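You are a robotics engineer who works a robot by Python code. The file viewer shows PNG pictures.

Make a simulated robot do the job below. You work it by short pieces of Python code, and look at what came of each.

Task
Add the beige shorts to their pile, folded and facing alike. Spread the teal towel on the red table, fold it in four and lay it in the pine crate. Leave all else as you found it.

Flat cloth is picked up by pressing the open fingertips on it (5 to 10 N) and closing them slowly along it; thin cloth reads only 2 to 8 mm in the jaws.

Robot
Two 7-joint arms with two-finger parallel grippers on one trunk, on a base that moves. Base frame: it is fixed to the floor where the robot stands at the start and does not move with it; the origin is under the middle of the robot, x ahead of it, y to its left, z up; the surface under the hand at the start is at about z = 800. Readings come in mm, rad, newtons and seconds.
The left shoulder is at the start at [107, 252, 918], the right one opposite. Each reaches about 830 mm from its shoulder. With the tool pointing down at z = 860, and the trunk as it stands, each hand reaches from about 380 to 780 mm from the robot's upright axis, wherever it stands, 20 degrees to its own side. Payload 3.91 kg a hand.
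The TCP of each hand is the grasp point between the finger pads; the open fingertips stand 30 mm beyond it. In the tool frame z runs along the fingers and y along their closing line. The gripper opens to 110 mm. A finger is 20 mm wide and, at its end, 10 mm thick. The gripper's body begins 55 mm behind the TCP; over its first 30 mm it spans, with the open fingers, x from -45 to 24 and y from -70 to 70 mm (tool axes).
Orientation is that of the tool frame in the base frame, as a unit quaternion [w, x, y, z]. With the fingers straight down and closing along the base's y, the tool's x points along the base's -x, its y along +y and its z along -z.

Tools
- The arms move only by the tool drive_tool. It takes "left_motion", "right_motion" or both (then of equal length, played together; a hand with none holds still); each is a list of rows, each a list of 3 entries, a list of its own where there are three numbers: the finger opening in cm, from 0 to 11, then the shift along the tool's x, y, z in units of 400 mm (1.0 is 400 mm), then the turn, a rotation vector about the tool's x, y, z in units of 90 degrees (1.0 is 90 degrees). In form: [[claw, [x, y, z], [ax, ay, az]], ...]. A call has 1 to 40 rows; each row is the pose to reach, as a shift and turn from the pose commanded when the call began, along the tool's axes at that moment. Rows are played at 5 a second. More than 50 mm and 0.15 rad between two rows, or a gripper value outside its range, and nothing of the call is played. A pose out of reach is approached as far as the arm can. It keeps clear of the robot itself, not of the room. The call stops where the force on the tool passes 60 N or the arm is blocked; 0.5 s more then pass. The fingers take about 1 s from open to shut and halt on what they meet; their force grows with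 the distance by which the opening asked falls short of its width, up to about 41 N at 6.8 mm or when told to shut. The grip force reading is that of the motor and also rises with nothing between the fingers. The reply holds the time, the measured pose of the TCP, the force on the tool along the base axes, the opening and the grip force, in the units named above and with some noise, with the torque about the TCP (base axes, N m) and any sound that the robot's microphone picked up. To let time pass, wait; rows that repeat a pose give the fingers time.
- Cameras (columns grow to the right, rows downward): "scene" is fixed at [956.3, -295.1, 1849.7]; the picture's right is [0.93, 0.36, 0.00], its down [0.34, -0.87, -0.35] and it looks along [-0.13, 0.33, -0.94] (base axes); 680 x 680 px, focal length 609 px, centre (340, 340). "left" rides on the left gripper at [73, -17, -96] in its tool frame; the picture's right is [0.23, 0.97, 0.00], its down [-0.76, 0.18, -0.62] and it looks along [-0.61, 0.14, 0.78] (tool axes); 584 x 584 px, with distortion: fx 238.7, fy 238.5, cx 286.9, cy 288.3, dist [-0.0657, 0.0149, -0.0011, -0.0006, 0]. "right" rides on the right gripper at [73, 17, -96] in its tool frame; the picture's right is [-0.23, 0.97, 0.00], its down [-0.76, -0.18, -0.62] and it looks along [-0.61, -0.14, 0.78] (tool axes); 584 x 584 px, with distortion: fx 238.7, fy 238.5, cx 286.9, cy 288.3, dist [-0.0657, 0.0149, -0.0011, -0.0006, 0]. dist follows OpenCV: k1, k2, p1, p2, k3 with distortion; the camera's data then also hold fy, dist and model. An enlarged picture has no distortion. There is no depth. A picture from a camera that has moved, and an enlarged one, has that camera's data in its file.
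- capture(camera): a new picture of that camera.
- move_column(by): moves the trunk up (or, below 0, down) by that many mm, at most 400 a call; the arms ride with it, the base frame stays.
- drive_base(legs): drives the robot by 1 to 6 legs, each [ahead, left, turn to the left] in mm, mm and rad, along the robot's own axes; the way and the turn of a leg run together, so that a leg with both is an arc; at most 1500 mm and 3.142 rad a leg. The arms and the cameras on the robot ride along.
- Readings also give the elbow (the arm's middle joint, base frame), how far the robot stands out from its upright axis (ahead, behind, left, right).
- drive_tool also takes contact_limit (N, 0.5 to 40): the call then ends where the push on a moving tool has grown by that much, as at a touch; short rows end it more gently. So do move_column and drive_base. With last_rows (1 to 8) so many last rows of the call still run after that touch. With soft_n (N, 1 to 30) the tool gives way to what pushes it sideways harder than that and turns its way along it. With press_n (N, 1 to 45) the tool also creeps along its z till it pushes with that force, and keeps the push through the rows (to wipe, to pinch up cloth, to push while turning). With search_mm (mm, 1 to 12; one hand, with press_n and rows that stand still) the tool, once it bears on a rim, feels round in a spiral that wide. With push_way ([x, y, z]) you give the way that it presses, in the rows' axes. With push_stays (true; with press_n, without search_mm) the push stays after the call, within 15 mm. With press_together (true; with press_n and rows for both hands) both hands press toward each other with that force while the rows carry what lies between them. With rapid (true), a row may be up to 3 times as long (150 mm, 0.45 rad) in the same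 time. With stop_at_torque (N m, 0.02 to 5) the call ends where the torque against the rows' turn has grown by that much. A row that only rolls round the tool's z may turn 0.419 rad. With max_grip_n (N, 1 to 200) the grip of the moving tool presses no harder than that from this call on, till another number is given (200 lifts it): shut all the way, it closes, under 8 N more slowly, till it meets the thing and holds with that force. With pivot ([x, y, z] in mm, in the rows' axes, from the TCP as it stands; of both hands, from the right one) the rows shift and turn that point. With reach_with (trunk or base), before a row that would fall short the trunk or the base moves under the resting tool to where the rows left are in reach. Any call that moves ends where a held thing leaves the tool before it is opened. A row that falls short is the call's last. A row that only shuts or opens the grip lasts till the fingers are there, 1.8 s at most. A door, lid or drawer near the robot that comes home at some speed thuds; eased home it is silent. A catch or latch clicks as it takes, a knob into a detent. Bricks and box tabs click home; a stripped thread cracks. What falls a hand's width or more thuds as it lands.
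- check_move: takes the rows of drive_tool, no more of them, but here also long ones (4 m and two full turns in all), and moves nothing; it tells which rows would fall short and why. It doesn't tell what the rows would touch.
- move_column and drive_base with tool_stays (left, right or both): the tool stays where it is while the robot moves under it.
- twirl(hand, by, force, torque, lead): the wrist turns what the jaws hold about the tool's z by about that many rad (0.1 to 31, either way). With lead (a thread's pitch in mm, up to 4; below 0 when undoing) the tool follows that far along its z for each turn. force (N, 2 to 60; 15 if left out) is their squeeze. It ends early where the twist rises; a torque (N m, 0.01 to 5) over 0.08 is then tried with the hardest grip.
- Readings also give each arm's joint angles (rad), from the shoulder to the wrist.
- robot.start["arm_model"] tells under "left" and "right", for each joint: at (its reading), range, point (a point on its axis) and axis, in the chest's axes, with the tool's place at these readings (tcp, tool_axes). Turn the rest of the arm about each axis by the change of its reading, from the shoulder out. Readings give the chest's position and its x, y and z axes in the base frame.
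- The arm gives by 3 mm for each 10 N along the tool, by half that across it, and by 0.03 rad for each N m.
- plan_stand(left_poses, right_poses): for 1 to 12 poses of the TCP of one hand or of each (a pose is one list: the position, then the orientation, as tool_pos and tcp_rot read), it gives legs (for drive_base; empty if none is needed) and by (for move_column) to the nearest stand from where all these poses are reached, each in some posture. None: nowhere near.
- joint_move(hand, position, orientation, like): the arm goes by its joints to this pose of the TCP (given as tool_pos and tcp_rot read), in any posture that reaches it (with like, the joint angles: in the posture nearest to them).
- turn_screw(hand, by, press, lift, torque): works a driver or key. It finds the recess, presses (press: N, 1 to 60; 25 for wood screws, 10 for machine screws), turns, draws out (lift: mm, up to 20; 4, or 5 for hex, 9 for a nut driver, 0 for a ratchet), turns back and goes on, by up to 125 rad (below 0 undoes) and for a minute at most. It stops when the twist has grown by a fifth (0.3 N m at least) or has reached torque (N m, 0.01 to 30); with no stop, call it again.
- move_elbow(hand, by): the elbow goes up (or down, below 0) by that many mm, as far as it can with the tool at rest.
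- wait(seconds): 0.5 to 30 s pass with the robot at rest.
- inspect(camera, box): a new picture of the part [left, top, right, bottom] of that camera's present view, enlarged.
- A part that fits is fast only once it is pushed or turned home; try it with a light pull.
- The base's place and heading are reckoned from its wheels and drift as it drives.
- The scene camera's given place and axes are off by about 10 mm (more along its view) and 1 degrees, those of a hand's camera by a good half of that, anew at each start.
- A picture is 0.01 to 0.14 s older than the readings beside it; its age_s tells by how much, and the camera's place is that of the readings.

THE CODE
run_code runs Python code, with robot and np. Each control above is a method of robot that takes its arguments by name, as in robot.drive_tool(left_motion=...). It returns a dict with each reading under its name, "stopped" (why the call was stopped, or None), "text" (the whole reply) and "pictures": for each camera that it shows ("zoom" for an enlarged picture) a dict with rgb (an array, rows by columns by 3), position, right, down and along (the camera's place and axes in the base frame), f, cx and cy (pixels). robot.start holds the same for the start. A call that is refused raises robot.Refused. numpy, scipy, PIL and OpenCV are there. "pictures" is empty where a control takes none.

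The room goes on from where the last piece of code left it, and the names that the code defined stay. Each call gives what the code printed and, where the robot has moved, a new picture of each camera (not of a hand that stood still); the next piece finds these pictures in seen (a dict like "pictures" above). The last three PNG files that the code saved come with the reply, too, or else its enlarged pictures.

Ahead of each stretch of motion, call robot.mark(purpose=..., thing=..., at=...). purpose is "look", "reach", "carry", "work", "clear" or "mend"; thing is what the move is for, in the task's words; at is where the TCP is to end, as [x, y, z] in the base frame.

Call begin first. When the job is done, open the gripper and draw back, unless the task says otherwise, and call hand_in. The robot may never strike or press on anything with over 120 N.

Request:
begin()

```text
The code runs in /workdir/runs/start0.
t: 0.0
left_tool_pos: [492.2, 86.4, 950.5]
left_tcp_rot: [0.002, -0.004, 1.0, -0.003]
left_force: [0.0, 0.0, 0.0]
left_torque: [0.0, 0.0, 0.0]
left_opening: 109.9
left_finger_force: 0.1
left_joint angles: [2.712, 0.438, -1.459, 1.674, 2.007, -1.805, 1.319]
left_elbow: [390.0, 365.9, 1055.0]
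right_tool_pos: [448.3, -293.0, 1009.3]
right_tcp_rot: [-0.002, 0.003, 1.0, -0.003]
right_force: [0.0, 0.0, 0.0]
right_torque: [0.0, 0.0, 0.0]
right_opening: 109.9
right_finger_force: 0.0
right_joint angles: [0.414, 2.372, 0.74, 1.805, 2.382, -1.653, 0.691]
right_elbow: [200.0, -469.0, 1153.9]
trunk travel left (down, up): [-179.0, 335.0]
robot x, y, heading: [-1.3, -2.7, 0.001]
stands out: [540.0, 320.0, 430.0, 550.0]
chest position: [92.0, 0.1, 931.0]
chest axes: [[0.7637, 0.0, -0.6456], [0.0, 1.0, 0.0], [0.6456, 0.0, 0.7637]]
at 0 s; pictures: scene, right, left
```

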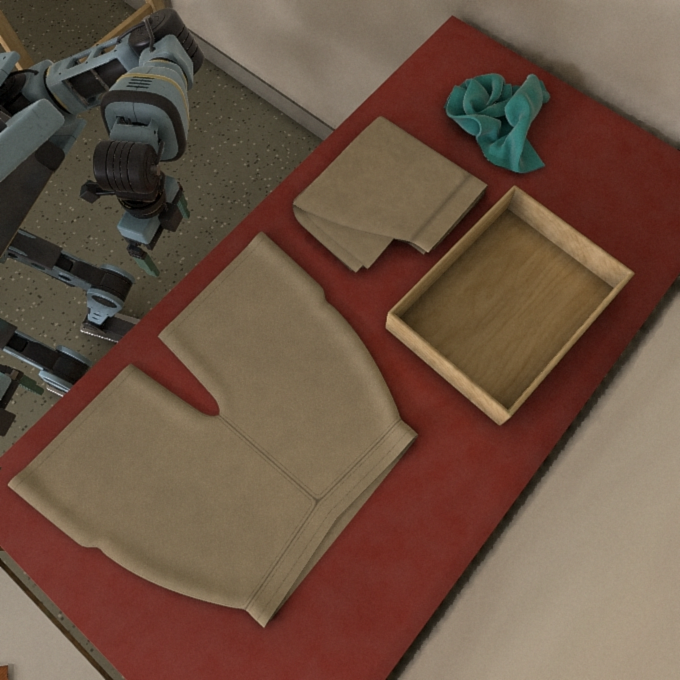

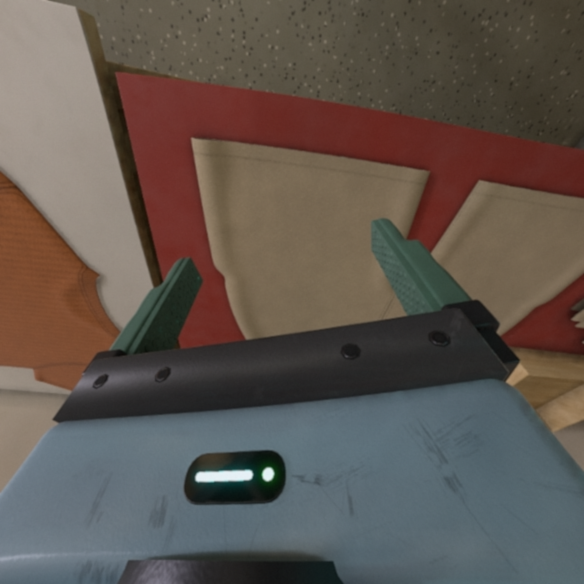

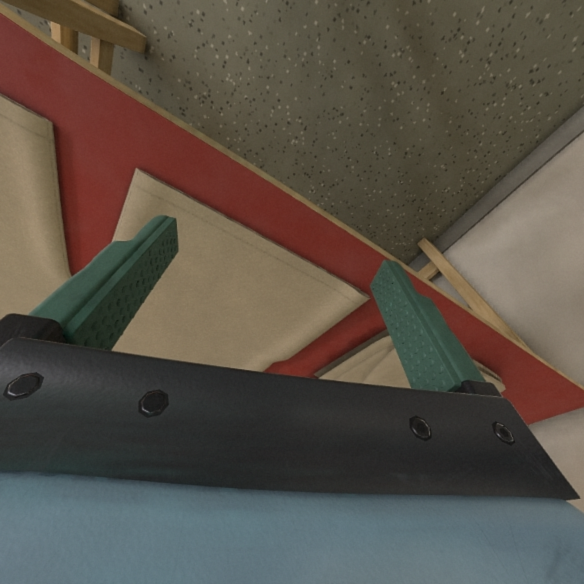

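```python
import cv2, json
from PIL import Image
from scipy.spatial.transform import Rotation as R
print(robot.start.keys())
for k,p in robot.start['pictures'].items():
    print(k,{a:(b if a!='rgb' else b.shape) for a,b in p.items()})
print(robot.start['arm_model'])
def ray(p,u,v):
    f=p['f']; fy=p.get('fy',f)
    if p.get('dist') is not None and np.any(np.array(p.get('dist'))!=0):
        K=np.array([[f,0,p['cx']],[0,fy,p['cy']],[0,0,1.]])
        x,y=cv2.undistortPoints(np.array([[[u,v]]],float),K,np.array(p['dist'],float))[0,0]
    else:
        x=(u-p['cx'])/f;y=(v-p['cy'])/fy
    return np.array(p['right'])*x+np.array(p['down'])*y+np.array(p['along'])
def px(p,u,v,z=800):
    d=ray(p,u,v);o=np.array(p['position'],float)
    return o+d*(z-o[2])/d[2]
def proj(p,P):
    P=np.asarray(P,float)-np.array(p['position'])
    M=np.linalg.inv(np.array([p['right'],p['down'],p['along']]).T)
    c=P@M.T
    x=c[...,0]/c[...,2];y=c[...,1]/c[...,2]
    if p.get('dist') is not None:
        k1,k2,p1,p2,k3=p['dist'];r2=x*x+y*y
        g=1+k1*r2+k2*r2**2+k3*r2**3
        x,y=x*g+2*p1*x*y+p2*(r2+2*x*x),y*g+p1*(r2+2*y*y)+2*p2*x*y
    u=x*p['f']+p['cx'];v=y*p.get('fy',p['f'])+p['cy']
    u=np.where(c[...,2]>1,u,-100)
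    return np.stack([u,v],-1)
def ortho(p,x0,x1,y0,y1,z=800,s=1.0,name=None,grid=50):
    # up = +x, left = +y
    xs=np.arange(x1,x0,-1/s);ys=np.arange(y1,y0,-1/s)
    X,Y=np.meshgrid(xs,ys,indexing='ij')
    uv=proj(p,np.stack([X,Y,np.full_like(X,z)],-1)).astype(np.float32)
    im=cv2.remap(np.ascontiguousarray(p['rgb']),uv[...,0],uv[...,1],cv2.INTER_CUBIC)
    if grid:
        ov=im.copy()
        for x in range(int(np.ceil(x0/grid)*grid),int(x1),grid):
            r=int((x1-x)*s);cv2.line(ov,(0,r),(im.shape[1],r),(255,255,255),1)
        for y in range(int(np.ceil(y0/grid)*grid),int(y1),grid):
            c=int((y1-y)*s);cv2.line(ov,(c,0),(c,im.shape[0]),(255,255,255),1)
        im=cv2.addWeighted(ov,.2,im,.8,0)
        for x in range(int(np.ceil(x0/grid)*grid),int(x1),grid):
            r=int((x1-x)*s);cv2.putText(im,str(x),(2,r-2),0,.4,(255,255,0),1)
        for y in range(int(np.ceil(y0/grid)*grid),int(y1),grid):
            c=int((y1-y)*s);cv2.putText(im,str(y),(c+2,12),0,.36,(0,255,255),1)
    if name: Image.fromarray(im).save(name)
    return im
S0=robot.start['pictures']['scene']
ortho(S0,250,1300,-700,900,s=0.8,name='o.png',grid=100)
z=robot.inspect(camera='scene',box=[280,100,500,320]);Zp=z['pictures']['zoom']
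print({a:(b if a!='rgb' else b.shape) for a,b in Zp.items()})
Image.fromarray(Zp['rgb']).save('z1.png')
z=robot.inspect(camera='scene',box=[430,55,570,195]);Zt=z['pictures']['zoom']
Image.fromarray(Zt['rgb']).save('z2.png')
```

```text
dict_keys(['stopped', 'text', 't', 'left_tool_pos', 'left_tcp_rot', 'left_force', 'left_torque', 'left_opening', 'left_finger_force', 'left_joint angles', 'left_elbow', 'right_tool_pos', 'right_tcp_rot', 'right_force', 'right_torque', 'right_opening', 'right_finger_force', 'right_joint angles', 'right_elbow', 'trunk travel left (down, up)', 'robot x, y, heading', 'stands out', 'chest position', 'chest axes', 'pictures', 'arm_model'])
scene {'position': array([ 956.3, -295.1, 1849.7]), 'right': array([0.9334, 0.3589, 0.    ]), 'down': array([ 0.3358, -0.8733, -0.353 ]), 'along': array([-0.1267,  0.3295, -0.9356]), 'f': 609.3, 'cx': 340.0, 'cy': 340.0, 'age_s': 0.098, 'rgb': (680, 680, 3)}
right {'position': array([ 376.9, -275.8, 1104.9]), 'right': array([ 0.2322,  0.9726, -0.0062]), 'down': array([ 0.7631, -0.1782,  0.6213]), 'along': array([ 0.6031, -0.1491, -0.7835]), 'f': 238.7, 'cx': 286.9, 'cy': 288.3, 'fy': 238.5, 'dist': array([-0.0657,  0.0149, -0.0011, -0.0006,  0.    ]), 'model': 'radial', 'age_s': 0.056, 'rgb': (584, 584, 3)}
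left {'position': array([ 419.5,   68. , 1045.8]), 'right': array([-0.2342,  0.9722, -0.0072]), 'down': array([0.7587, 0.1874, 0.6239]), 'along': array([ 0.6079,  0.1407, -0.7815]), 'f': 238.7, 'cx': 286.9, 'cy': 288.3, 'fy': 238.5, 'dist': array([-0.0657,  0.0149, -0.0011, -0.0006,  0.    ]), 'model': 'radial', 'age_s': 0.036, 'rgb': (584, 584, 3)}
{'left': {'at': [2.71242, 0.4386, -1.45962, 1.67429, 2.00783, -1.80397, 1.31999], 'range': [[-1.15192, 2.96706], [-0.40143, 2.56563], [-2.56563, 2.56563], [0.03491, 2.51327], [-2.86234, 2.86234], [-2.00713, 2.00713], [-3.00197, 3.00197]], 'point': [[20.0, 182.0, 0.0], [20.0, 252.0, 0.0], [57.6, 294.4, 82.2], [147.6, 366.3, 286.9], [162.6, 283.9, 346.5], [170.0, 87.8, 418.0], [205.6, 87.4, 376.2]], 'axis': [[0.0, -1.0, 0.0], [-0.9093, 0.0, 0.4161], [-0.3767, -0.4246, -0.8233], [0.9233, -0.1005, -0.3707], [-0.0354, 0.9388, -0.3426], [-0.7372, -0.256, -0.6253], [-0.6483, 0.0073, 0.7614]], 'slides': [False, False, False, False, False, False, False], 'tcp': [293.1, 86.4, 273.4], 'tool_axes': [[-0.7614, -0.008, -0.6482], [-0.0014, 0.9999, -0.0107], [0.6483, -0.0073, -0.7614]]}, 'right': {'at': [0.41364, 2.37173, 0.74072, 1.8038, 2.38272, -1.65195, 0.6908], 'range': [[-1.15192, 2.96706], [-0.40143, 2.56563], [-2.56563, 2.56563], [0.03491, 2.51327], [-2.86234, 2.86234], [-2.00713, 2.00713], [-3.00197, 3.00197]], 'point': [[20.0, -182.0, 0.0], [20.0, -252.0, 0.0], [-8.8, -321.5, 65.6], [-61.5, -469.1, 240.6], [-13.4, -423.9, 319.4], [99.5, -291.8, 435.4], [134.9, -292.2, 393.3]], 'axis': [[0.0, -1.0, 0.0], [-0.9156, 0.0, -0.402], [-0.2887, -0.696, 0.6575], [-0.8243, 0.5299, 0.199], [0.5405, 0.6322, 0.5552], [0.4822, -0.7735, 0.4113], [0.6433, -0.006, -0.7656]], 'slides': [False, False, False, False, False, False, False], 'tcp': [221.7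, -293.0, 289.9], 'tool_axes': [[-0.7656, 0.0044, -0.6434], [0.0072, 1.0, -0.0017], [0.6433, -0.006, -0.7656]]}}
{'position': array([ 956.3, -295.1, 1849.7]), 'right': array([0.9334, 0.3589, 0.    ]), 'down': array([ 0.3358, -0.8733, -0.353 ]), 'along': array([-0.1267,  0.3295, -0.9356]), 'f': 1883.3, 'cx': 185.5, 'cy': 741.8, 'age_s': 0.098, 'rgb': (680, 680, 3)}
at 0 s; pictures: o.png, z1.png, z2.png
```

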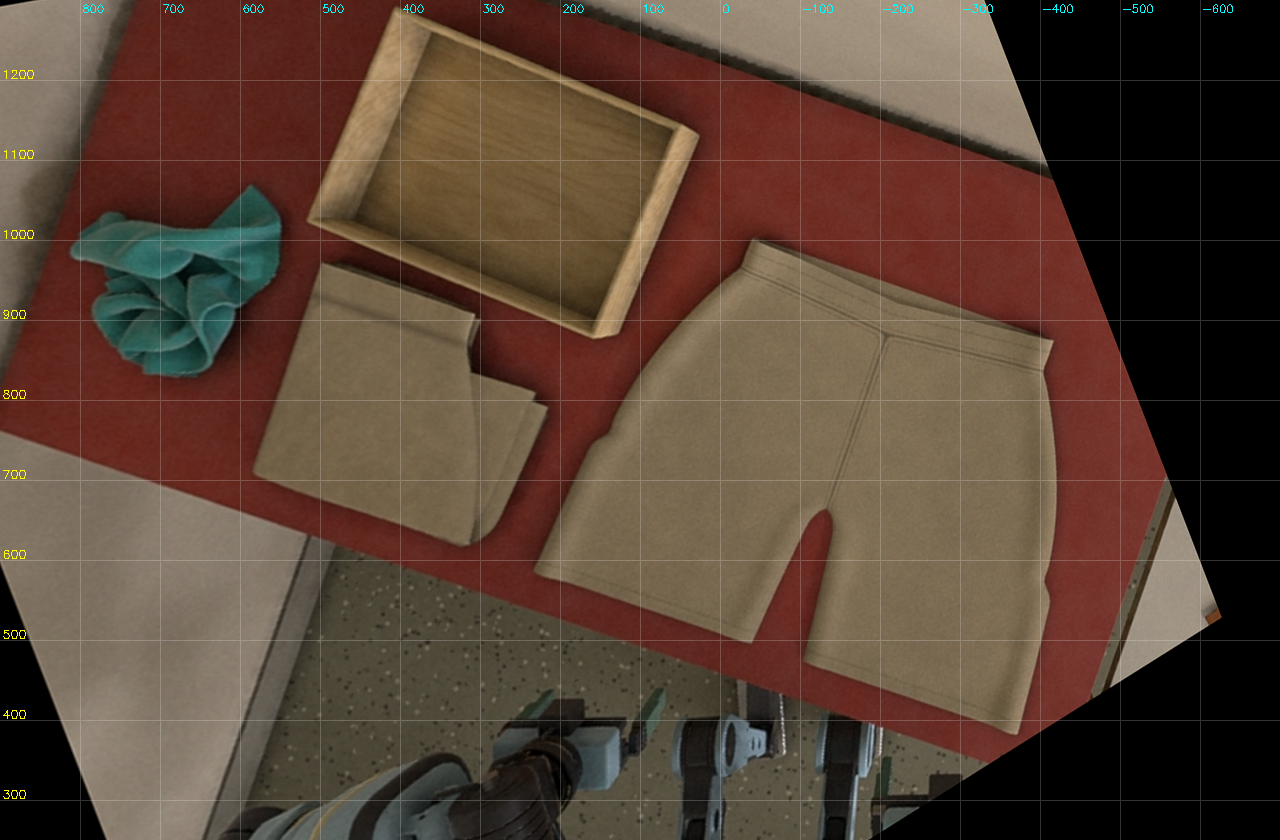

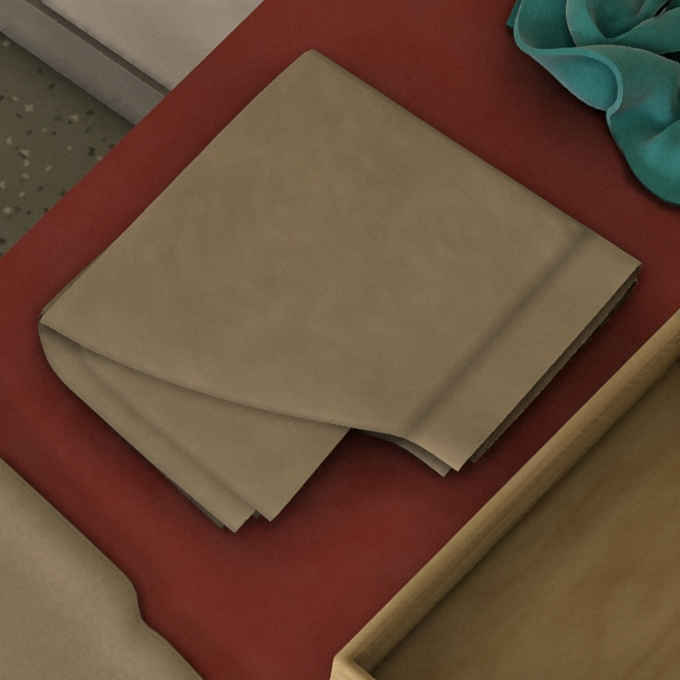

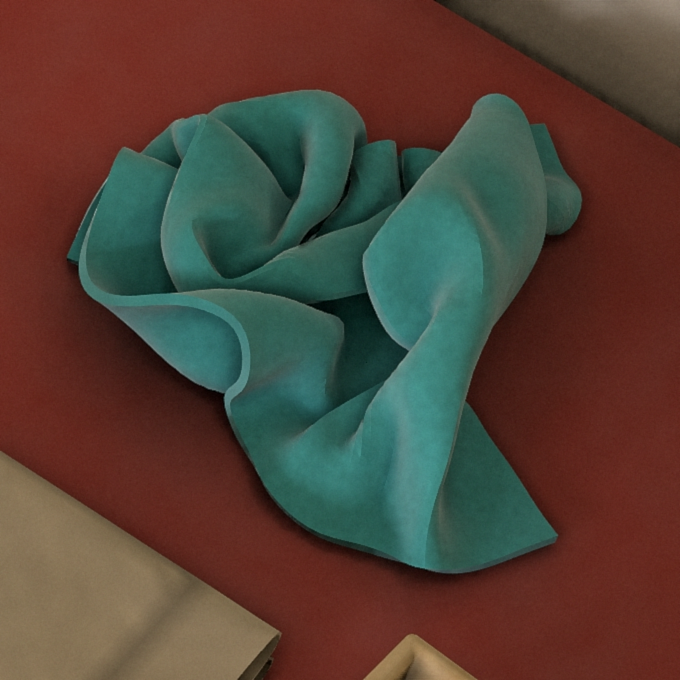

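```python
def zoom(box,name,cam='scene',gain=1.0):
    z=robot.inspect(camera=cam,box=[int(b) for b in box])['pictures']['zoom']
    im=np.clip(z['rgb'].astype(float)*gain,0,255).astype(np.uint8)
    Image.fromarray(im).save(name);return z
a=zoom([285,175,395,285],'z1.png',gain=1.5)
b=zoom([385,160,495,270],'z2.png',gain=1.5)
c=zoom([230,400,470,640],'z3.png',gain=1.3)
```

```text
at 0 s; pictures: z1.png, z2.png, z3.png
```

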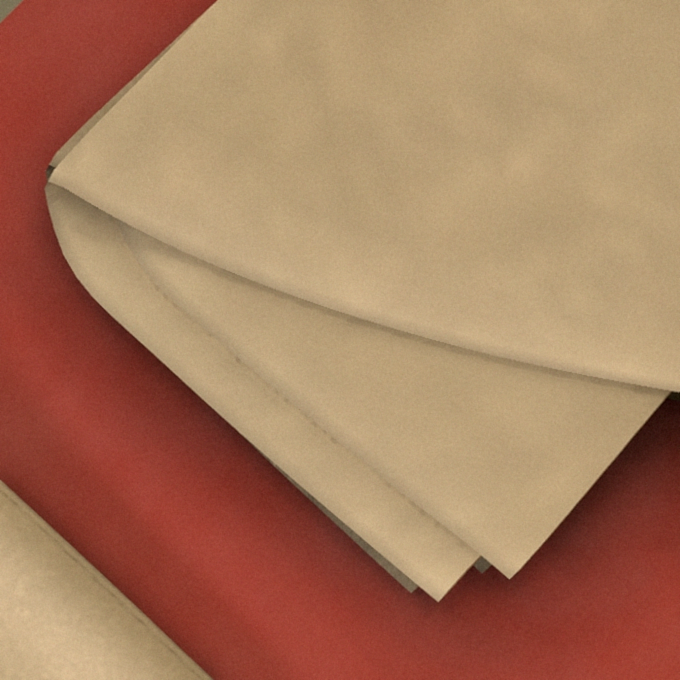

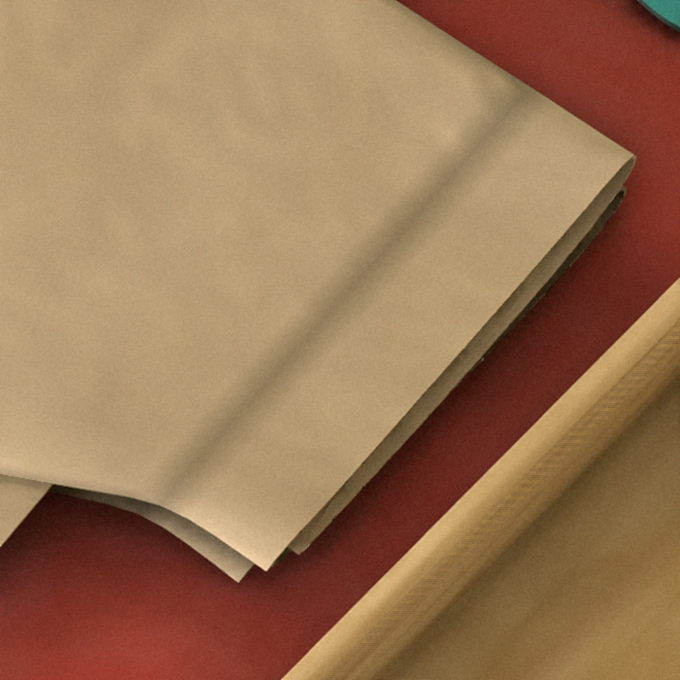

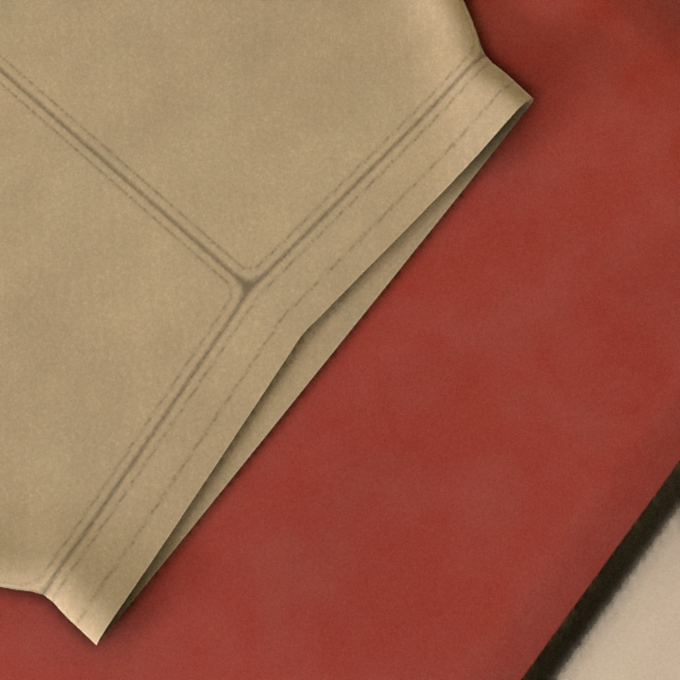

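```python
a=zoom([0,150,300,450],'z1.png',gain=1.5)
ortho(S0,-600,1000,-800,1400,z=0,s=0.5,name='o.png',grid=100)
L0=robot.start['pictures']['left'];R0=robot.start['pictures']['right']
i1=ortho(L0,-200,1200,-1200,1500,z=0,s=0.4,grid=200);i2=ortho(R0,-200,1200,-1200,1500,z=0,s=0.4,grid=200)
Image.fromarray(np.vstack([i1,i2])).save('o2.png')
```

```text
at 0 s; pictures: z1.png, o.png, o2.png
```

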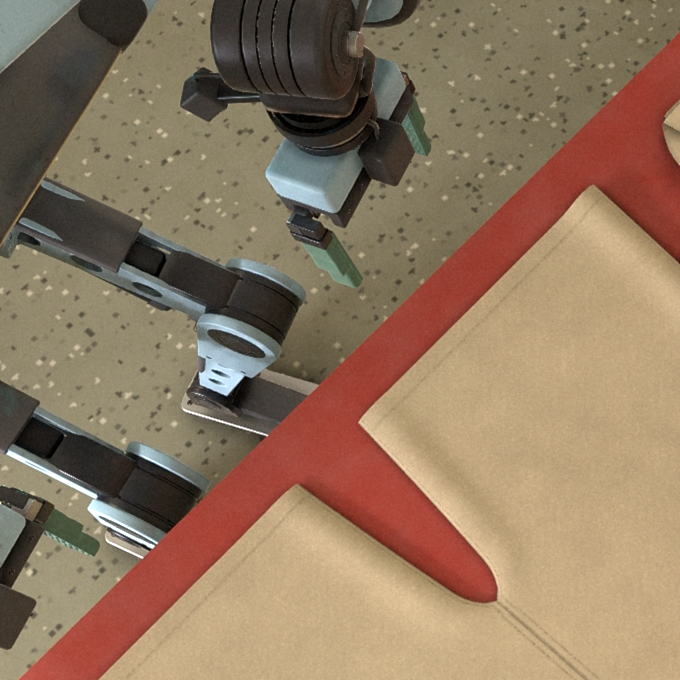

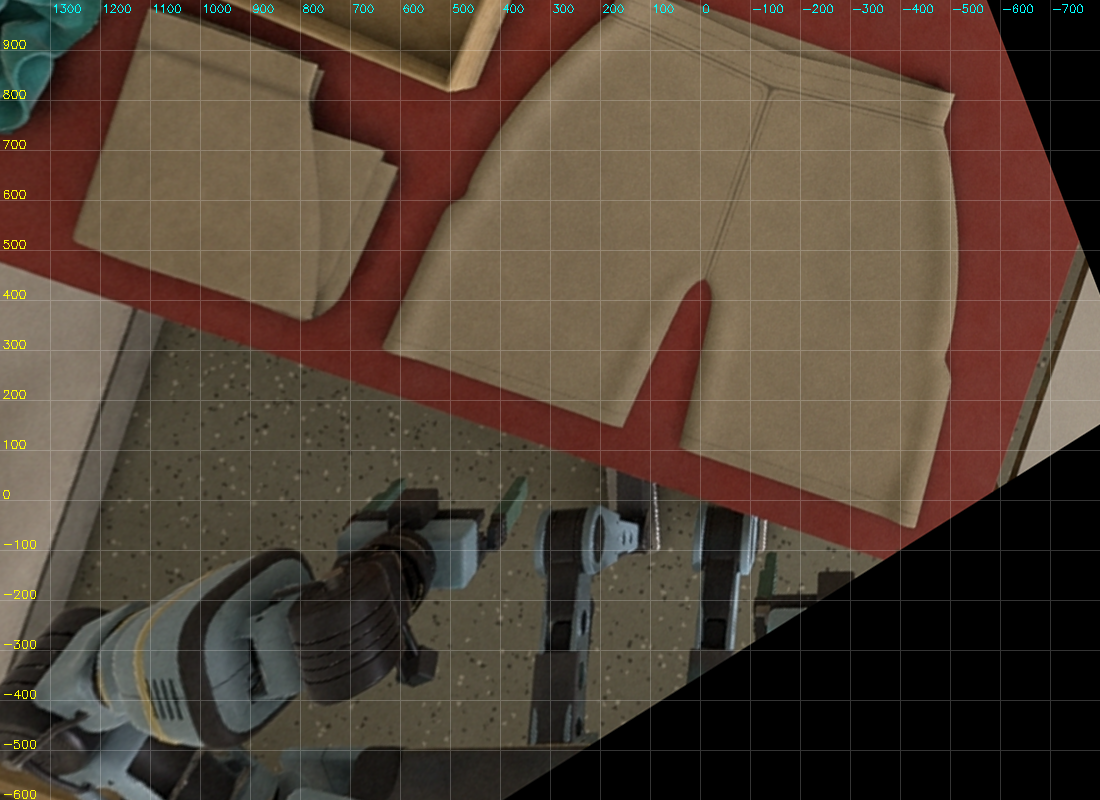

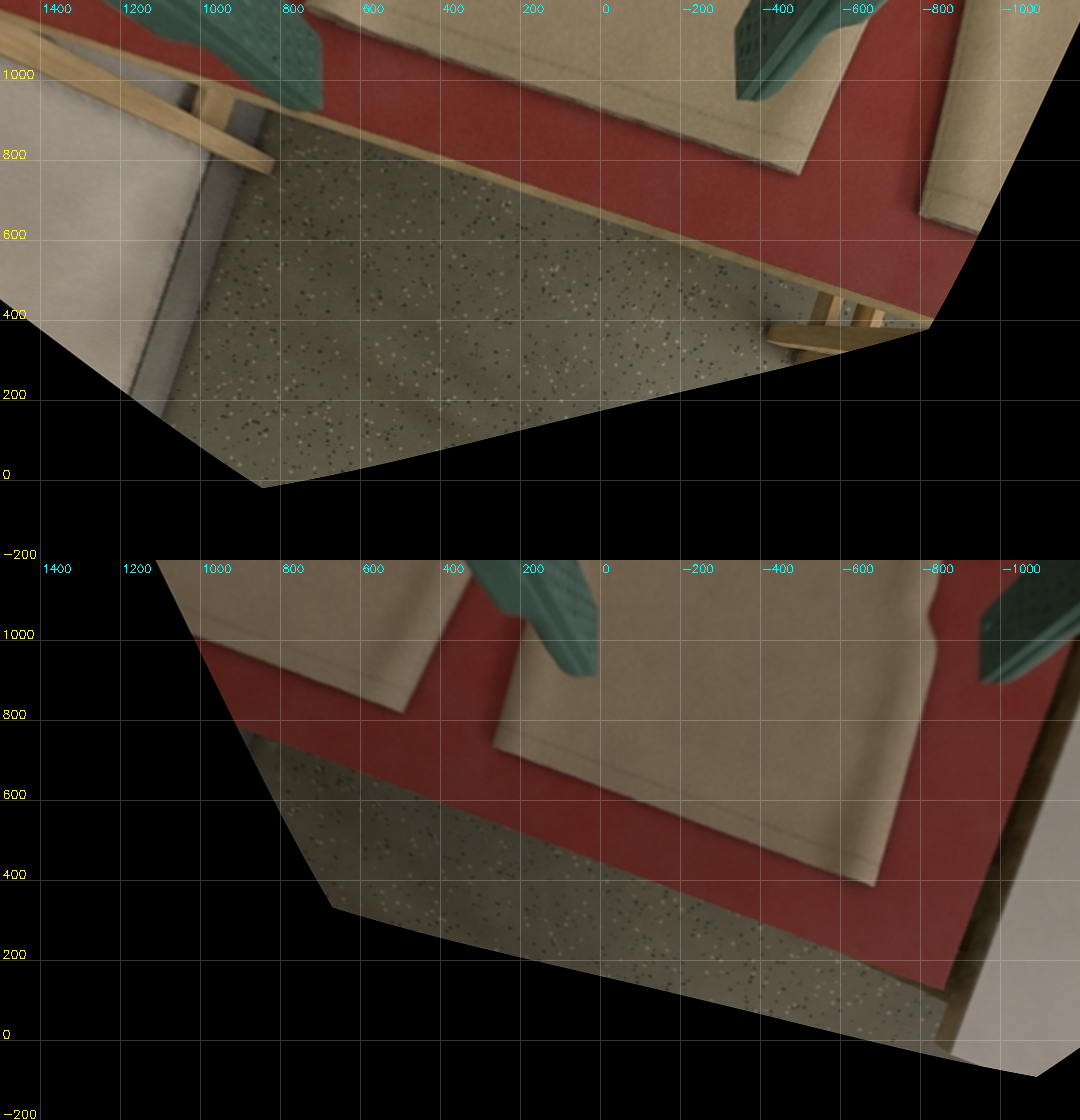

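```python
TH=np.radians(-18.6)
U=np.array([np.cos(TH),np.sin(TH),0]);V=np.array([-np.sin(TH),np.cos(TH),0]);Zv=np.array([0,0,1.])
def T2B(u,v,z=800): return U*u+V*v+Zv*z
def B2T(P): P=np.asarray(P,float); return np.array([P@U,P@V,P[2]])
def orthoT(p,u0,u1,v0,v1,z=800,s=1.0,name=None,grid=50,gain=1.3,marks=None):
    us=np.arange(u1,u0,-1/s);vs=np.arange(v1,v0,-1/s)
    A,B=np.meshgrid(us,vs,indexing='ij')
    P=A[...,None]*U+B[...,None]*V+Zv*z
    uv=proj(p,P).astype(np.float32)
    im=cv2.remap(np.ascontiguousarray(p['rgb']),uv[...,0],uv[...,1],cv2.INTER_CUBIC)
    im=np.clip(im*float(gain),0,255).astype(np.uint8)
    if grid:
        ov=im.copy()
        for x in range(int(np.ceil(u0/grid)*grid),int(u1),grid):
            r=int((u1-x)*s);cv2.line(ov,(0,r),(im.shape[1],r),(255,255,255),1)
        for y in range(int(np.ceil(v0/grid)*grid),int(v1),grid):
            c=int((v1-y)*s);cv2.line(ov,(c,0),(c,im.shape[0]),(255,255,255),1)
        im=cv2.addWeighted(ov,.2,im,.8,0)
        for x in range(int(np.ceil(u0/grid)*grid),int(u1),grid):
            r=int((u1-x)*s);cv2.putText(im,str(x),(2,r-2),0,.4,(255,255,0),1)
        for y in range(int(np.ceil(v0/grid)*grid),int(v1),grid):
            c=int((v1-y)*s);cv2.putText(im,str(y),(c+2,12),0,.36,(0,255,255),1)
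    if marks is not None:
        for m in marks: cv2.drawMarker(im,(int((v1-m[1])*s),int((u1-m[0])*s)),(255,0,255),cv2.MARKER_CROSS,12,1)
    if name: Image.fromarray(im).save(name)
    return im
orthoT(S0,380,1200,-350,1150,s=0.9,name='o.png')
i1=orthoT(L0,380,750,-350,550,s=1.3);i2=orthoT(R0,380,750,-350,550,s=1.3)
Image.fromarray(np.vstack([i1,i2])).save('o2.png')
def tri(obs):
    A=np.zeros((3,3));b=np.zeros(3)
    for p,u,v in obs:
        d=ray(p,u,v);d/=np.linalg.norm(d);M=np.eye(3)-np.outer(d,d);A+=M;b+=M@p['position']
    return np.linalg.solve(A,b)
for nm,s,l,r in [('Lout',(262,232),(369,296),None),('Lin',(159,336),(136,168),(479,180)),('Rin',(132,364),(52,121),(430,171)),('Rout',(9,485),None,(192,138))]:
    print(nm,B2T(px(S0,*s,z=803)).round(),None if l is None else B2T(px(L0,*l,z=803)).round(),None if r is None else B2T(px(R0,*r,z=803)).round())
    if l and r: print('  tri',B2T(tri([(L0,*l),(R0,*r)])).round())
```

```text
Lout [485. 407. 803.] [493. 400. 803.] None
Lin [487. 123. 803.] [494. 100. 803.] [493.  98. 803.]
  tri [494.  99. 802.]
Rin [488.  54. 803.] [493.  27. 803.] [491.  32. 803.]
  tri [490.  30. 807.]
Rout [ 486. -227.  803.] None [ 483. -245.  803.]
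at 0 s; pictures: o.png, o2.png
```

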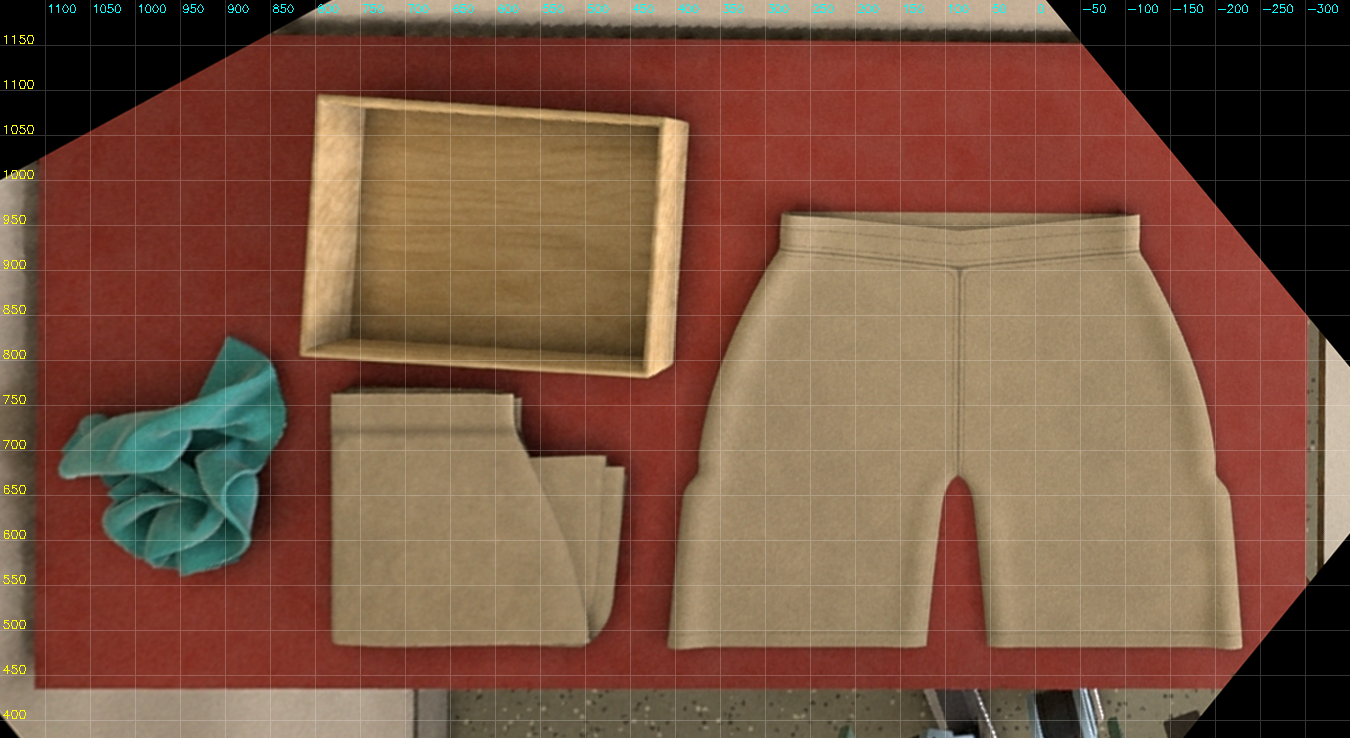

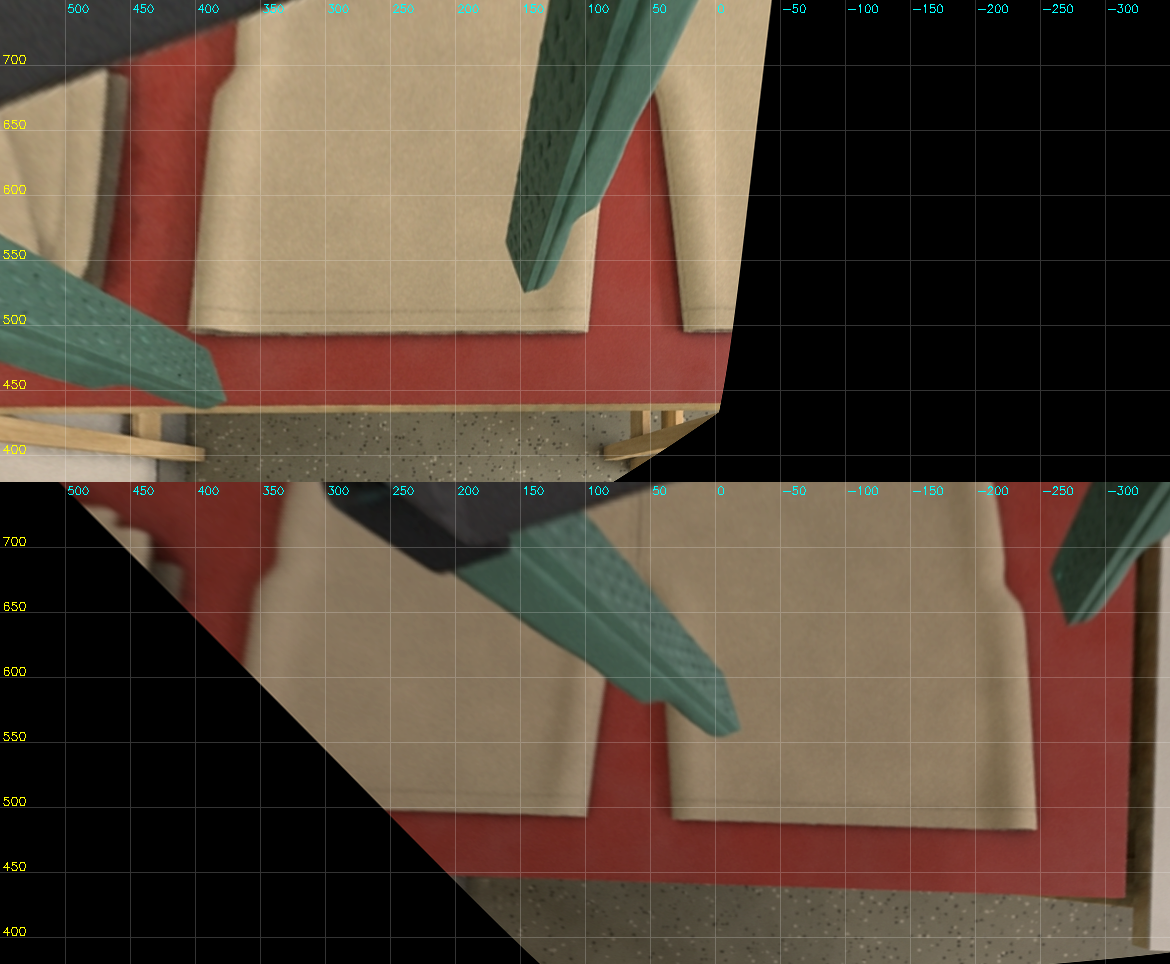

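```python
from scipy.optimize import least_squares
from scipy.spatial.transform import Slerp
from scipy.interpolate import CubicSpline, PchipInterpolator
ST=dict(robot.start)
def q2R(q): return R.from_quat([q[1],q[2],q[3],q[0]])
def R2q(r): q=r.as_quat(); return [float(q[3]),float(q[0]),float(q[1]),float(q[2])]
RD=R.from_matrix(np.array([[-1,0,0],[0,1,0],[0,0,-1.]]))
def toolR(yaw=0,tilt=0,tdir=0):
    # yaw (deg) in table frame; fingers lean by tilt (deg) toward table direction tdir (deg, 0=+u, 90=+v)
    a=TH+np.radians(tdir); ax=np.array([np.sin(a),-np.cos(a),0])
    return R.from_rotvec(ax*np.radians(tilt))*R.from_euler('z',TH+np.radians(yaw))*RD
def pose(h,st=None):
    st=st or ST
    return np.array(st[h+'_tool_pos'],float),q2R(st[h+'_tcp_rot'])
def tip2tcp(u,v,z,r): return T2B(u,v,z)-r.apply([0,0,30])
def mkrows(p0,r0,seq):
    return [[float(np.clip(o/10,0,11)),(r0.inv().apply(p-p0)/400).tolist(),((r0.inv()*r).as_rotvec()/(np.pi/2)).tolist()] for p,r,o in seq]
def virt(stand,p,r):
    # stand=(u,v,phi deg): express a pose as if the robot stood there
    x,y,h=ST['robot x, y, heading']
    Rv=R.from_euler('z',h-(TH+np.radians(stand[2])))
    return Rv.apply(p-T2B(stand[0],stand[1],0))+np.array([x,y,0]),Rv*r
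def chk(Ls=None,Rs=None,stand=None):
    kw={}
    for h,s in (('left',Ls),('right',Rs)):
        if s is None: continue
        if stand is not None: s=[(*virt(stand,p,r),o) for p,r,o in s]
        kw[h+'_motion']=mkrows(*pose(h),s)
    return robot.check_move(**kw)['text']
print(toolR(0,30,90).apply([0,0,1])@np.array([U,V,Zv]).T)
pl,rl=pose('left')
for sg in (-1,1): print(proj(S0,pl+rl.apply([0,sg*60,30])))
print('seen',355*300/680,150+283*300/680, 425*300/680,150+153*300/680)
for stand in [(150,480,-35),(170,520,-45),(180,420,-25)]:
    rL=toolR(-90,15,-90);rR=toolR(-90,0,0)
    print(stand,chk([(tip2tcp(930,245,805,rL),rL,60)],[(tip2tcp(530,368,805,rR),rR,60)],stand))
```

```text
[ 3.64723101e-17  5.00000000e-01 -8.66025404e-01]
[152.96943081 276.13876926]
[183.91770214 219.05017143]
seen 156.61764705882354 274.8529411764706 187.5 217.5
(150, 480, -35) right hand would fall short: row 1 (row 1: joint 2 at its end (1 is at the shoulder); short by 258.0 mm and 0.524 rad; the last pose is in reach with the trunk moved by 50.0 mm; with reach_with the robot looks for a place from which the rows are in reach)
(170, 520, -45) right hand would fall short: row 1 (row 1: joint 2 at its end (1 is at the shoulder); short by 279.0 mm and 0.436 rad; the last pose is in reach with the trunk moved by 50.0 mm; with reach_with the robot looks for a place from which the rows are in reach)
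(180, 420, -25) right hand would fall short: row 1 (row 1: joint 2 at its end (1 is at the shoulder); short by 232.0 mm and 0.593 rad; another posture of the arm reaches the last pose; with reach_with the robot looks for a place from which the rows are in reach)
at 0 s; pictures: scene
```

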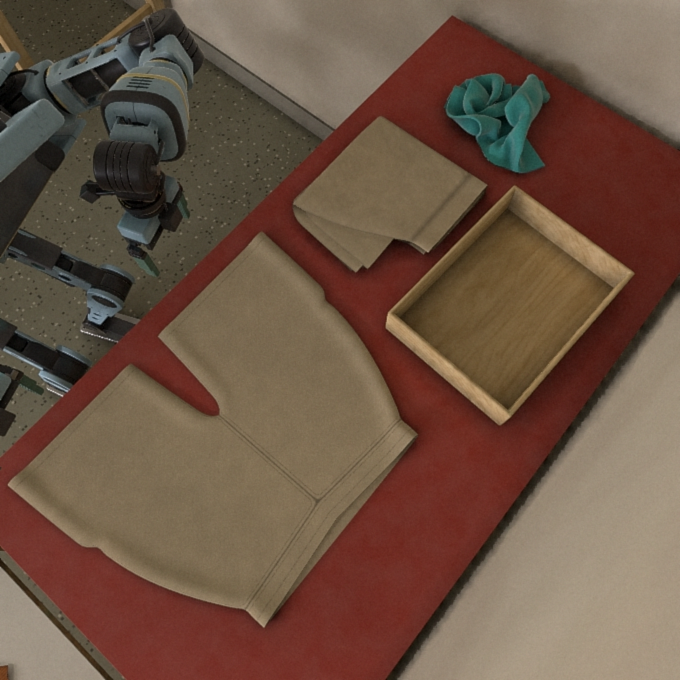

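```python
def tipbox(h,st=None,op=None):
    st=st or ST
    p,r=pose(h,st);o=(st[h+'_opening'] if op is None else op)/2
    return [np.array([p+r.apply([x,sg*(o+y),30]) for x,y in((-10,0),(10,0),(10,10),(-10,10))]) for sg in(-1,1)]
def overlay(pic,hands,name=None,gain=1.4,st=None):
    im=np.clip(pic['rgb']*float(gain),0,255).astype(np.uint8).copy()
    for h in hands:
        for b in tipbox(h,st):
            cv2.polylines(im,[(proj(pic,b)*16).astype(np.int32)],True,(255,0,255),1,cv2.LINE_AA,4)
    if name: Image.fromarray(im).save(name)
    return im
z1=robot.inspect(camera='scene',box=[100,180,215,295])['pictures']['zoom']
z2=robot.inspect(camera='scene',box=[0,335,115,450])['pictures']['zoom']
Image.fromarray(np.hstack([overlay(z1,['left']),overlay(z2,['right'])])).save('z1.png')
Image.fromarray(np.hstack([overlay(L0,['left']),overlay(R0,['right'])])).save('z2.png')
```

```text
at 0 s; pictures: z1.png, z2.png
```

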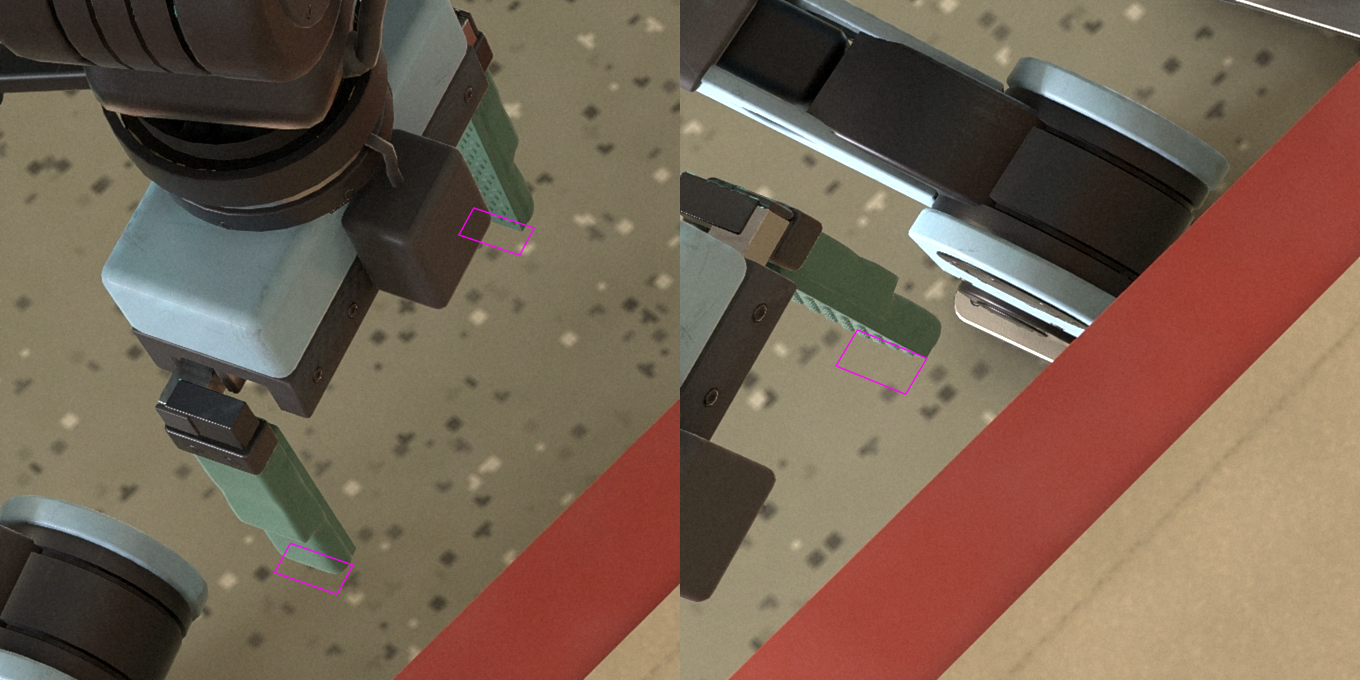

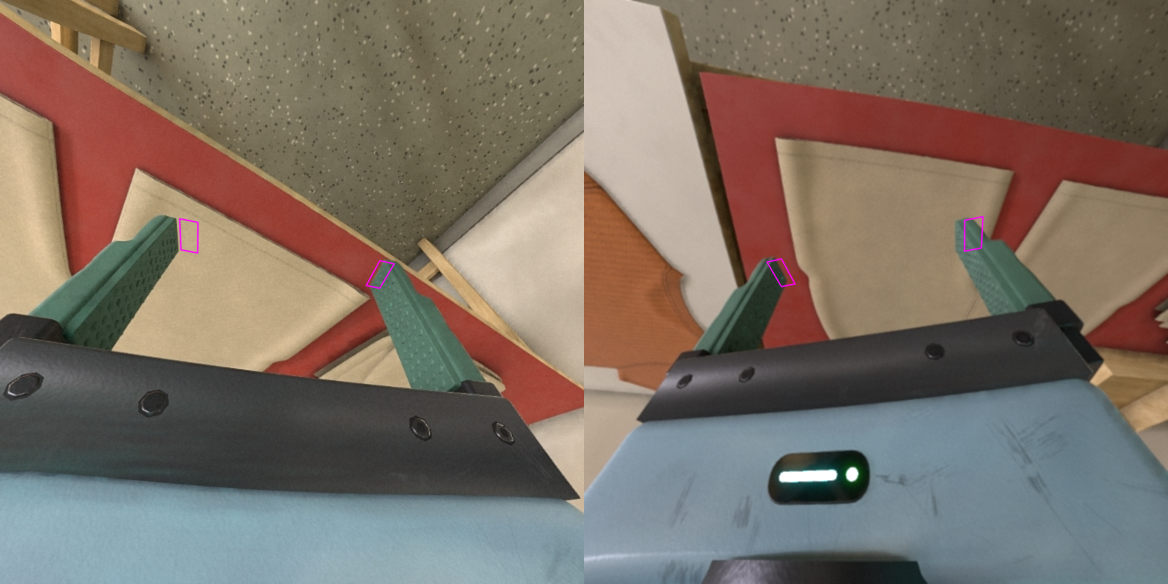

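```python
def crop(pic,box,s=4,gain=1.3,step=20):
    x0,y0,x1,y1=box
    im=cv2.resize(pic['rgb'][y0:y1,x0:x1],None,fx=s,fy=s,interpolation=cv2.INTER_CUBIC)
    im=np.clip(im*float(gain),0,255).astype(np.uint8)
    for x in range(-(-x0//step)*step,x1,step):
        c=int((x-x0+.5)*s);cv2.line(im,(c,0),(c,8),(255,255,0),1);cv2.putText(im,str(x),(c+2,20),0,.4,(255,255,0),1)
    for y in range(-(-y0//step)*step,y1,step):
        c=int((y-y0+.5)*s);cv2.line(im,(0,c),(8,c),(255,255,0),1);cv2.putText(im,str(y),(10,c+4),0,.4,(255,255,0),1)
    return im
Image.fromarray(crop(L0,[30,100,450,400],3)).save('z1.png')
Image.fromarray(crop(R0,[90,50,510,350],3)).save('z2.png')
Image.fromarray(crop(S0,[0,210,300,510],3)).save('z3.png')
```

```text
at 0 s; pictures: z1.png, z2.png, z3.png
```

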